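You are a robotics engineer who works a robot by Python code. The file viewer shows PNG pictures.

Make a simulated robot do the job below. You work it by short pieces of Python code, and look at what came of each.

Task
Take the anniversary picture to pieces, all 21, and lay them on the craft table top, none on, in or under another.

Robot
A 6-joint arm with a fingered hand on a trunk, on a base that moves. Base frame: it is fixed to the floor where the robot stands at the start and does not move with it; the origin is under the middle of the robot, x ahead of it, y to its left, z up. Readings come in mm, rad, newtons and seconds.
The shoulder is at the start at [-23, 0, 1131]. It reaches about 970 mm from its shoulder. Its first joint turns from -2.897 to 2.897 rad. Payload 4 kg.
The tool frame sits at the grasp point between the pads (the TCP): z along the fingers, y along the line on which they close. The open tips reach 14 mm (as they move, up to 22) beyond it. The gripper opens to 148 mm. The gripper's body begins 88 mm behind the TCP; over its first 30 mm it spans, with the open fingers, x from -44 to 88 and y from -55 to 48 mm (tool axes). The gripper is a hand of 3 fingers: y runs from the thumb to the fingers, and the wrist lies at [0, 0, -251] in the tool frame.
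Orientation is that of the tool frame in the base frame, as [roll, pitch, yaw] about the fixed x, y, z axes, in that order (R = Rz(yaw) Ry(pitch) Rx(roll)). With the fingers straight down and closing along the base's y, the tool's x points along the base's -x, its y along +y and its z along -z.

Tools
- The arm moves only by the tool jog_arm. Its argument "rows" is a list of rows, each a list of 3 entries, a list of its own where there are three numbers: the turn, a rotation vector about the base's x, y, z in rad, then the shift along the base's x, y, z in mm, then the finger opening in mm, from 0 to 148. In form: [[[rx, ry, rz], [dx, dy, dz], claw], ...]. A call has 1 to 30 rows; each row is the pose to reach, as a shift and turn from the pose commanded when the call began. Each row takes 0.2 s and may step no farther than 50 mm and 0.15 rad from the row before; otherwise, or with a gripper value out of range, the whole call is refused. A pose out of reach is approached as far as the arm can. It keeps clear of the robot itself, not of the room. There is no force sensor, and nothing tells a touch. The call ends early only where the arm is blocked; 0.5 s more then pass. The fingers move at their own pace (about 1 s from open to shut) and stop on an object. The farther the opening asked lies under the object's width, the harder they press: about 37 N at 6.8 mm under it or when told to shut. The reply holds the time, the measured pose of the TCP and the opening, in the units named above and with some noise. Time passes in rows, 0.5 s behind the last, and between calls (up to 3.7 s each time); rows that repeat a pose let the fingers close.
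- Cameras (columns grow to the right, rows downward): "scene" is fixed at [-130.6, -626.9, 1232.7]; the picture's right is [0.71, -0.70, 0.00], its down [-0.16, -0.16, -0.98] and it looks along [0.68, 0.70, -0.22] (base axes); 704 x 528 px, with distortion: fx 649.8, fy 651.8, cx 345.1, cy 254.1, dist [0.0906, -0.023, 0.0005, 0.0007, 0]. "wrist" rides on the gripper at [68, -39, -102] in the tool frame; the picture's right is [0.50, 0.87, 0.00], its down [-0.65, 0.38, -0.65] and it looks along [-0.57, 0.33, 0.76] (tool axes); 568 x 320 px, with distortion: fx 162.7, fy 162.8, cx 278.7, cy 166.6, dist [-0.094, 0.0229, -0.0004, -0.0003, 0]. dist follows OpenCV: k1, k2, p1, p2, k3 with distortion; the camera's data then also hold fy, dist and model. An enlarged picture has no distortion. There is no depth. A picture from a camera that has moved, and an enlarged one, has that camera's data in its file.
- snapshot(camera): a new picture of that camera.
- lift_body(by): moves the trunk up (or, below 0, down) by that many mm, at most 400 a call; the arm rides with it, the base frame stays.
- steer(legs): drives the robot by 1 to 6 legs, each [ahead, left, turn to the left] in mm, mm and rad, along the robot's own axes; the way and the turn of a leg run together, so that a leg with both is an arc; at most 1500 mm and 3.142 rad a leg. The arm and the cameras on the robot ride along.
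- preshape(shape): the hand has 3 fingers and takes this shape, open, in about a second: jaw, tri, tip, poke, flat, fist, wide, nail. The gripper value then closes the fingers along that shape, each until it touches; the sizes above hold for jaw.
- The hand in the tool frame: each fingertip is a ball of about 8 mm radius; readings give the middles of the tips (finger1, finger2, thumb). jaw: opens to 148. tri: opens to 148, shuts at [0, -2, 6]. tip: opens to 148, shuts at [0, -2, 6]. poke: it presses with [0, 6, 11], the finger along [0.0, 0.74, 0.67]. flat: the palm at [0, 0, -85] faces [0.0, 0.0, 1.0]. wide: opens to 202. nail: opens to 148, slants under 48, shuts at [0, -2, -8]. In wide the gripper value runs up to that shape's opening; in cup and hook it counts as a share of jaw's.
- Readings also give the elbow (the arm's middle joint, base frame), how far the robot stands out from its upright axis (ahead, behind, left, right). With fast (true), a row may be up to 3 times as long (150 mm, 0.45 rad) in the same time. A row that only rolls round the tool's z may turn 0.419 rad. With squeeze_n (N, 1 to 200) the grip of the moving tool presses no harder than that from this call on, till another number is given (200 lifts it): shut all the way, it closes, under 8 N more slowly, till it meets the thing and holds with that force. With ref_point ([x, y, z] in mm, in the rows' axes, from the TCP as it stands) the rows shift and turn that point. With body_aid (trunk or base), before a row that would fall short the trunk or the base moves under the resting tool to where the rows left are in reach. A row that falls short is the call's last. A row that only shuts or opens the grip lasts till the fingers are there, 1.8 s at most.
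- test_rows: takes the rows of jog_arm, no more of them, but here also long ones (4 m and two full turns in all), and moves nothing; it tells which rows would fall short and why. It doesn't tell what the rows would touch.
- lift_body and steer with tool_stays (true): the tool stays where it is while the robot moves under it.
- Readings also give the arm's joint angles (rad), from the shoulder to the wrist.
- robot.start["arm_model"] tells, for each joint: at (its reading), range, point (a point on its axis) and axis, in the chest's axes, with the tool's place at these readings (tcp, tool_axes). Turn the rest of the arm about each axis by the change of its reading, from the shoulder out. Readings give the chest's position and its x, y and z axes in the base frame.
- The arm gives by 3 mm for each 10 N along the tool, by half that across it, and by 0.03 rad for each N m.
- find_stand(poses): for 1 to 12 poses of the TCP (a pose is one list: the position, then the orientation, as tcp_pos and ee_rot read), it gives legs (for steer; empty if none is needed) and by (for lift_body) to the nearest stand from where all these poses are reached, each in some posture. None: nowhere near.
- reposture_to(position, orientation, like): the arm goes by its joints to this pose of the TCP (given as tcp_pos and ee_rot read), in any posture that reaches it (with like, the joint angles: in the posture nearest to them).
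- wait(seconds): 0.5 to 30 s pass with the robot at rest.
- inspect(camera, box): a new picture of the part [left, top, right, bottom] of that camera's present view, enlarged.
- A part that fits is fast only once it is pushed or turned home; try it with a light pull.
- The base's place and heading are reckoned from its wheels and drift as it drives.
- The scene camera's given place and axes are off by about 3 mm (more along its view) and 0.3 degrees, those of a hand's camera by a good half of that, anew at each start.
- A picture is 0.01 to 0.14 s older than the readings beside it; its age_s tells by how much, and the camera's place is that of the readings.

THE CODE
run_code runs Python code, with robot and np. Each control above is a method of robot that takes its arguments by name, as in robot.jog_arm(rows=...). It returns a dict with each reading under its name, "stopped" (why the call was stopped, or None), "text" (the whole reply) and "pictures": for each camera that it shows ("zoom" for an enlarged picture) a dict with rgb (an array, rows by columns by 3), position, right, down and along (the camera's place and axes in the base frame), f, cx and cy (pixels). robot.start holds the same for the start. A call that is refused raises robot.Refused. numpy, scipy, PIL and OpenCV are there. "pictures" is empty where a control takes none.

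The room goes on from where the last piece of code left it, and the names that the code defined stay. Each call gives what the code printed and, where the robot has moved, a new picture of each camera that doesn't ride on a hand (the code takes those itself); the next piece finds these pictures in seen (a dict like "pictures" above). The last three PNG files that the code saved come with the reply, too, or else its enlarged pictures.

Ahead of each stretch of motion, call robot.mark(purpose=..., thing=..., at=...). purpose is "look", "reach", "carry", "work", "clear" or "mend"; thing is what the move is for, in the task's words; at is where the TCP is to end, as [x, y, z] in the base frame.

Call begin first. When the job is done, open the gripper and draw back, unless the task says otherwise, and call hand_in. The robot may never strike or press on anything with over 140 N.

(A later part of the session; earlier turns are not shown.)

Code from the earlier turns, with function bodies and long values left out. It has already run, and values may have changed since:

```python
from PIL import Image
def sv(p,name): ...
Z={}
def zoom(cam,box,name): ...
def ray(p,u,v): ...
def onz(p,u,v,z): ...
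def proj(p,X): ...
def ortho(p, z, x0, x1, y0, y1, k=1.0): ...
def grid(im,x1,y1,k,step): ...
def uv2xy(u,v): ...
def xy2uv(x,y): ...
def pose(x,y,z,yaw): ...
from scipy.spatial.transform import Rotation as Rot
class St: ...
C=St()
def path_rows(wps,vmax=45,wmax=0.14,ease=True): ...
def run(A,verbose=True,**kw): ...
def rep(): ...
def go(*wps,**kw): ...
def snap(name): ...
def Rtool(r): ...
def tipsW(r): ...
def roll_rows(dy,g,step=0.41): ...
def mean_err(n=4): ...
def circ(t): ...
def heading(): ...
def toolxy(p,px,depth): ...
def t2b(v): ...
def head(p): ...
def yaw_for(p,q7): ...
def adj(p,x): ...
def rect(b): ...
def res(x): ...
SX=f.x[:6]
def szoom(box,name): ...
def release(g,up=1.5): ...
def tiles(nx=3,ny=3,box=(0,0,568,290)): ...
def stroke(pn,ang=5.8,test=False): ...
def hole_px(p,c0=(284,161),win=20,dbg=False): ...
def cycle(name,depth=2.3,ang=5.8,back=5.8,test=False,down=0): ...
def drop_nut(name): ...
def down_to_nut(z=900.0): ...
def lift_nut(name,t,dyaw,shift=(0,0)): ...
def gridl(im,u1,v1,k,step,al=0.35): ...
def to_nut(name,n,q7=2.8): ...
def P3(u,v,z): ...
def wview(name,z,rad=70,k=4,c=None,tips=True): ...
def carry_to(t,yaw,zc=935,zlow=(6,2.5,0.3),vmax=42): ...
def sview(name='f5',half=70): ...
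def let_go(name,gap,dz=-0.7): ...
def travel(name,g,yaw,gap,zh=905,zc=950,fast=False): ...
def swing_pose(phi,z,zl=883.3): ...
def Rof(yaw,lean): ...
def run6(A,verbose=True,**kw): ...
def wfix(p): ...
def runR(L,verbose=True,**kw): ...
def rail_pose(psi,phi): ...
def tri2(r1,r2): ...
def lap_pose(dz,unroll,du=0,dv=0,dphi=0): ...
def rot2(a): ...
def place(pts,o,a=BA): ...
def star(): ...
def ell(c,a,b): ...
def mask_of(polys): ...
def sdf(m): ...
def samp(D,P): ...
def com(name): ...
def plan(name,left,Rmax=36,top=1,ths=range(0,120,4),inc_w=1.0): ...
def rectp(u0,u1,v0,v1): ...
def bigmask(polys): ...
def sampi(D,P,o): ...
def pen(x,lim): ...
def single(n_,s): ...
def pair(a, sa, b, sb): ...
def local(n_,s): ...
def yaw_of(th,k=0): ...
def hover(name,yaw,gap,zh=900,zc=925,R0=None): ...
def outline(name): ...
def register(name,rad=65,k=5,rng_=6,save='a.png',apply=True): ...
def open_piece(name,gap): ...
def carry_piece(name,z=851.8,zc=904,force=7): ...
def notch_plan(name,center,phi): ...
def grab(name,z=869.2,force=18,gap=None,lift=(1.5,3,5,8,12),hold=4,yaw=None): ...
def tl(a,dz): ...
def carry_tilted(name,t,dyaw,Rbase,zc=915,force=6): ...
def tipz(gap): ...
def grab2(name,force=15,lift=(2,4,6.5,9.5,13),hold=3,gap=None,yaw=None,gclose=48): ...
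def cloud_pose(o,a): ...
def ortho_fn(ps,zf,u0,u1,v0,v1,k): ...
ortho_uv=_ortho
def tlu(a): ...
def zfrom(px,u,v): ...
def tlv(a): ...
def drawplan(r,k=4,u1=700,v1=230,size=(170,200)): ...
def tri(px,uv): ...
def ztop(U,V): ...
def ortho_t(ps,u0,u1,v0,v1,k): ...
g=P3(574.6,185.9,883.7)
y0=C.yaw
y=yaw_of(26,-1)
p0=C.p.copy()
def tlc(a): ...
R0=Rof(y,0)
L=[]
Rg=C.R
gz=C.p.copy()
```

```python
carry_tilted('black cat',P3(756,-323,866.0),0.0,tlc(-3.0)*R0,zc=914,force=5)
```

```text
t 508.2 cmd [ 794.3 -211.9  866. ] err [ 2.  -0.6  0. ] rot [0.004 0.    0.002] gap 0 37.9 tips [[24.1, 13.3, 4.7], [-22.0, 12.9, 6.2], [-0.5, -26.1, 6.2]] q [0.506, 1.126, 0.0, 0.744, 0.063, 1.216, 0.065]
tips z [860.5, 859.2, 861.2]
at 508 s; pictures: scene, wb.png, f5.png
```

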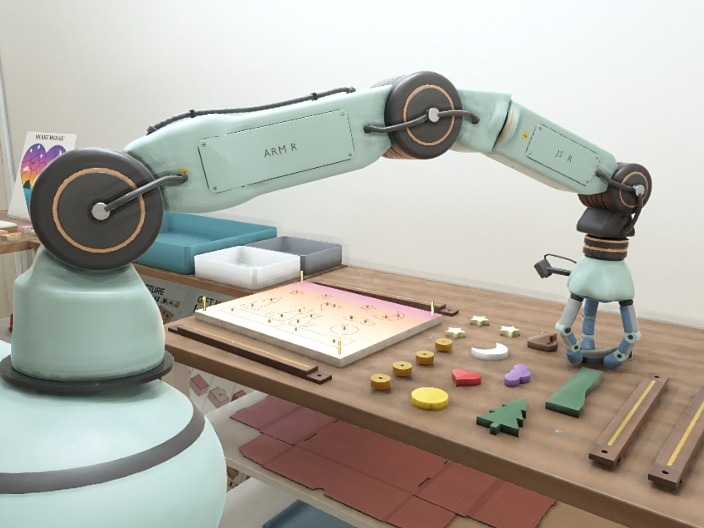

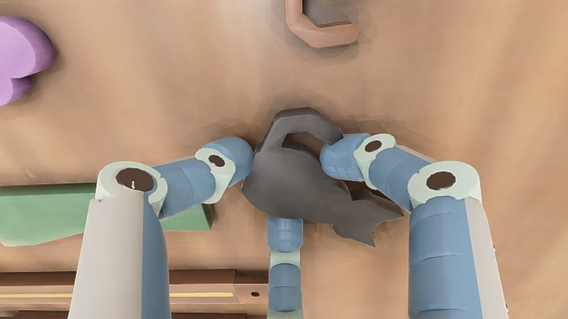

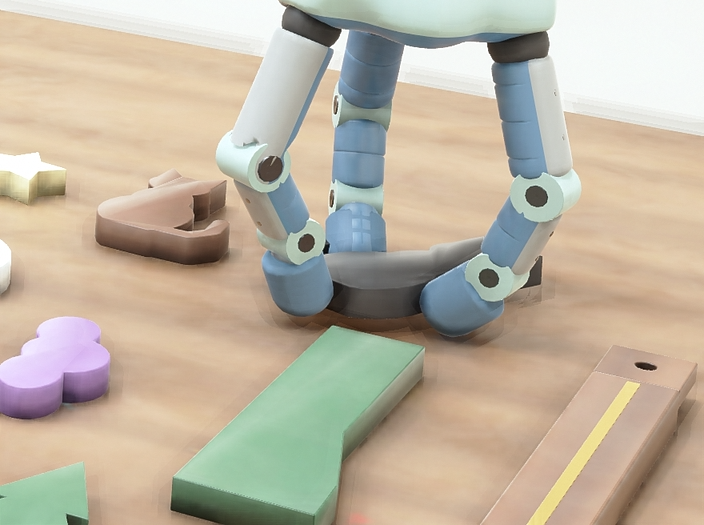

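```python
t=P3(500,-330,1070); p0=C.p.copy()
robot.mark(purpose='clear',thing='black cat',at=t.tolist())
Rg=C.R
runR([(p0,Rg,56)],squeeze_n=8)
y=C.yaw; C.g=56
A=path_rows([(p0[0],p0[1],p0[2]+45,y,58),(*(p0+(t-p0)*0.12)[:2],p0[2]+100,y,100),(*t,y,148)],vmax=44)
E=Rg*Rof(y,0).inv()
runR([(a[:3],Rot.from_rotvec(E.as_rotvec()*min(1,max(0,1.4-i/4)))*Rof(y,0),a[4]) for i,a in enumerate(A)],squeeze_n=200)
snap('c'); Image.fromarray(Z['c']['rgb']).resize((1136,640),Image.LANCZOS).save('c.png')
szoom([160,255,470,400],'f5'); szoom([360,290,704,520],'f6')
```

```text
t 509.5 cmd [ 794.3 -211.9  866. ] err [ 1.4 -0.1  0.8] rot [ 0.003 -0.001  0.   ] gap 56 59.8 tips [[35.1, 19.9, 6.1], [-33.0, 18.9, 5.4], [-0.1, -36.7, 5.6]] q [0.506, 1.122, 0.0, 0.749, 0.065, 1.211, 0.063]
t 512.0 cmd [ 542.  -255.3 1070. ] err [ 1.1  1.2 -1.9] rot [0.003 0.001 0.004] gap 148.0 146.9 tips [[71.0, 40.7, 5.5], [-71.1, 41.0, 5.7], [0.5, -82.4, 6.5]] q [0.817, 0.272, 0.0, 1.759, 0.108, 1.026, -0.279]
at 512 s; pictures: scene, c.png, f5.png, f6.png
```

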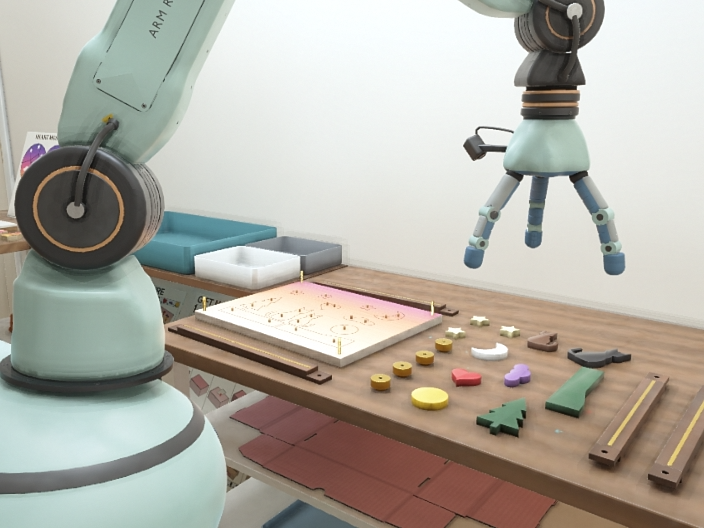

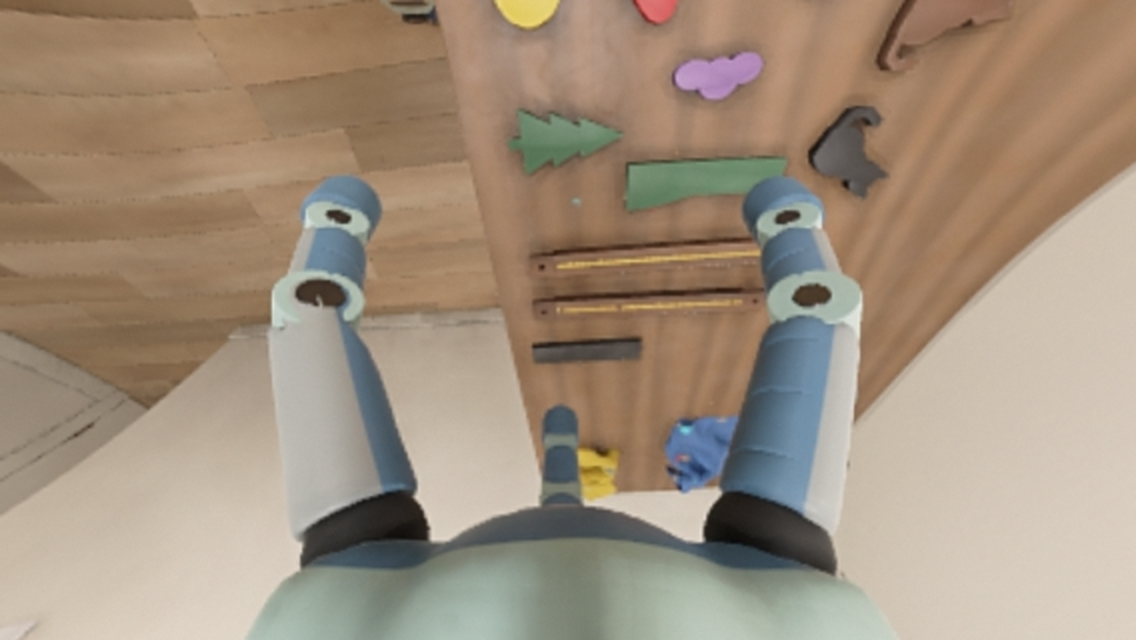

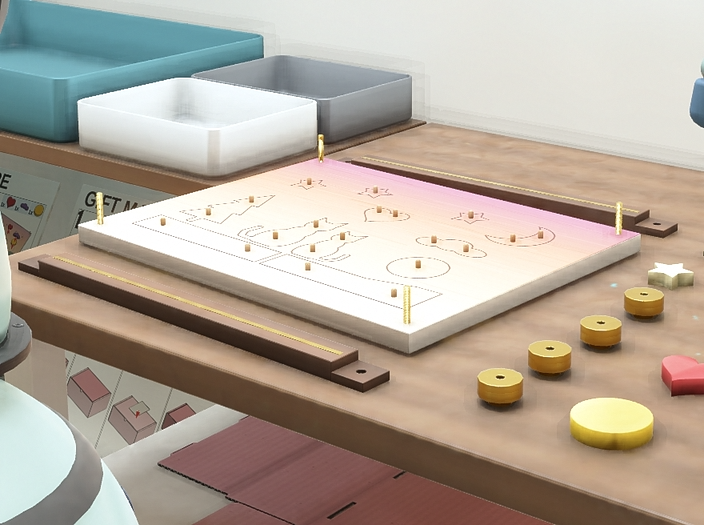

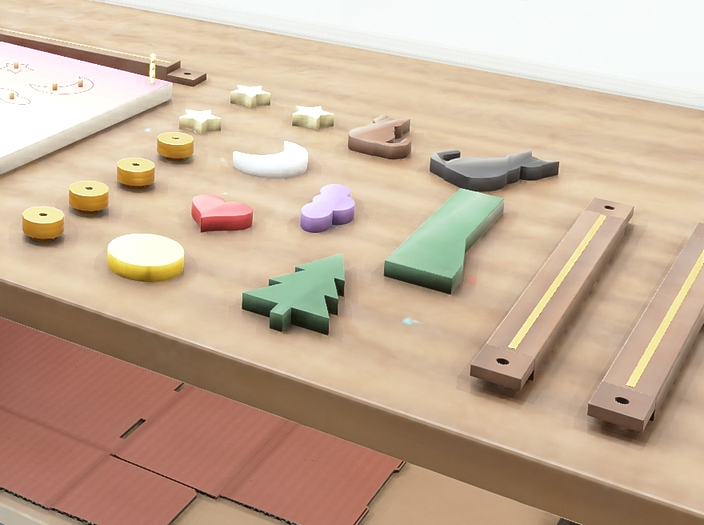

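```python
p=Z['f5']
for nm,px,z in [('board near-left',(80,227),869.6),('board near-right',(408,334),869.6),('board far-right',(641,233),869.6),('board far-left',(326,159),869.6)]:
    print(nm,np.round(xy2uv(*onz(p,*px,z)[:2])))
a=szoom([280,262,470,335],'f5'); b=szoom([150,290,360,395],'f6')
TS=[adj(robot.inspect(camera='scene',box=list(bx))['pictures']['zoom'],SX) for bx in [(150,260,310,380),(300,260,460,380),(230,330,390,450),(400,280,560,400)]]
im=gridl(ortho_uv(TS,869.6,400,920,-120,400,1.6),920,400,1.6,50,0.25); Image.fromarray(im).save('a.png')
```

```text
board near-left [518. 308.]
board near-right [499. -40.]
board far-right [780. -55.]
board far-left [797. 290.]
at 512 s; pictures: f5.png, f6.png, a.png
```

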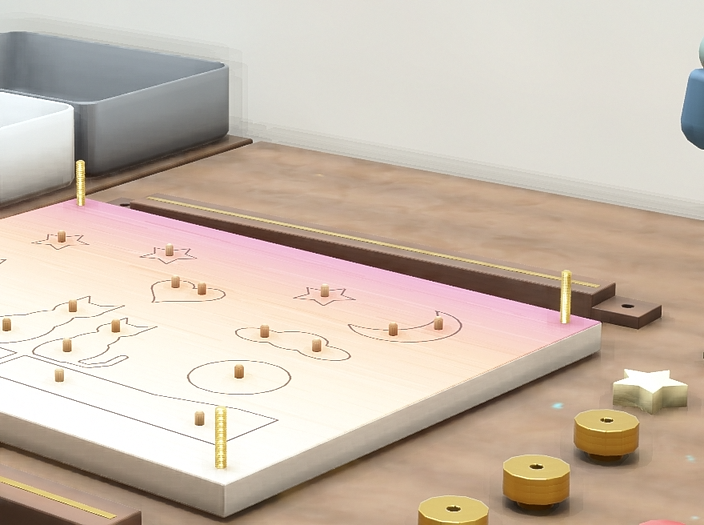

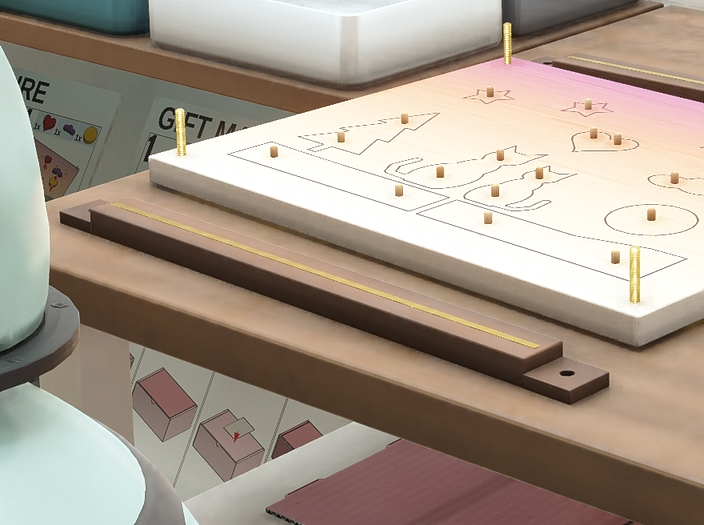

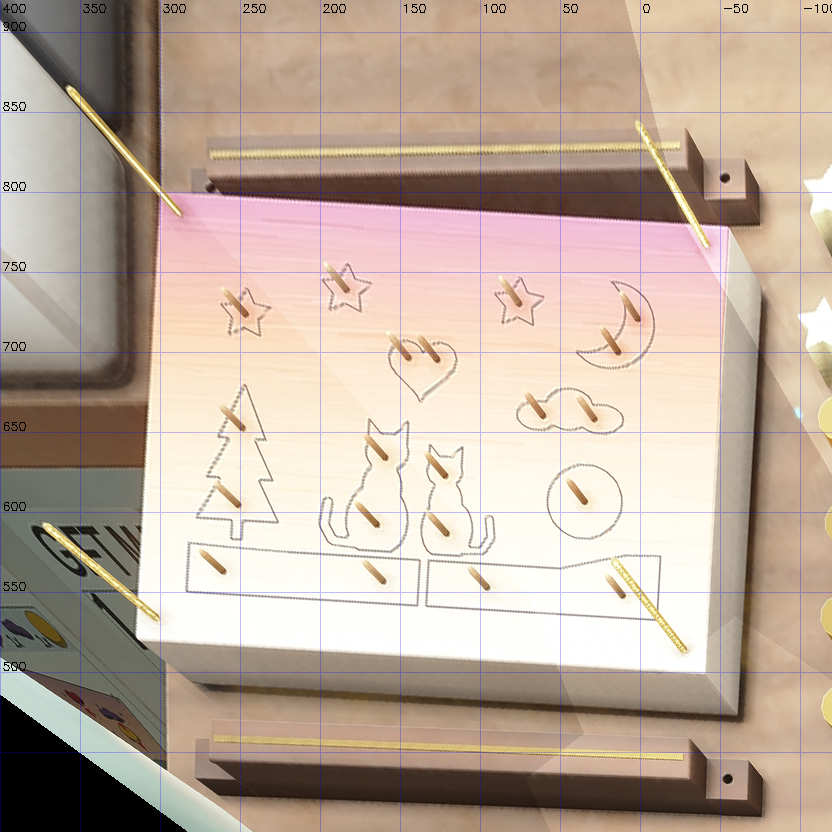

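Request:
hand_in()

```text
Handed in.
```

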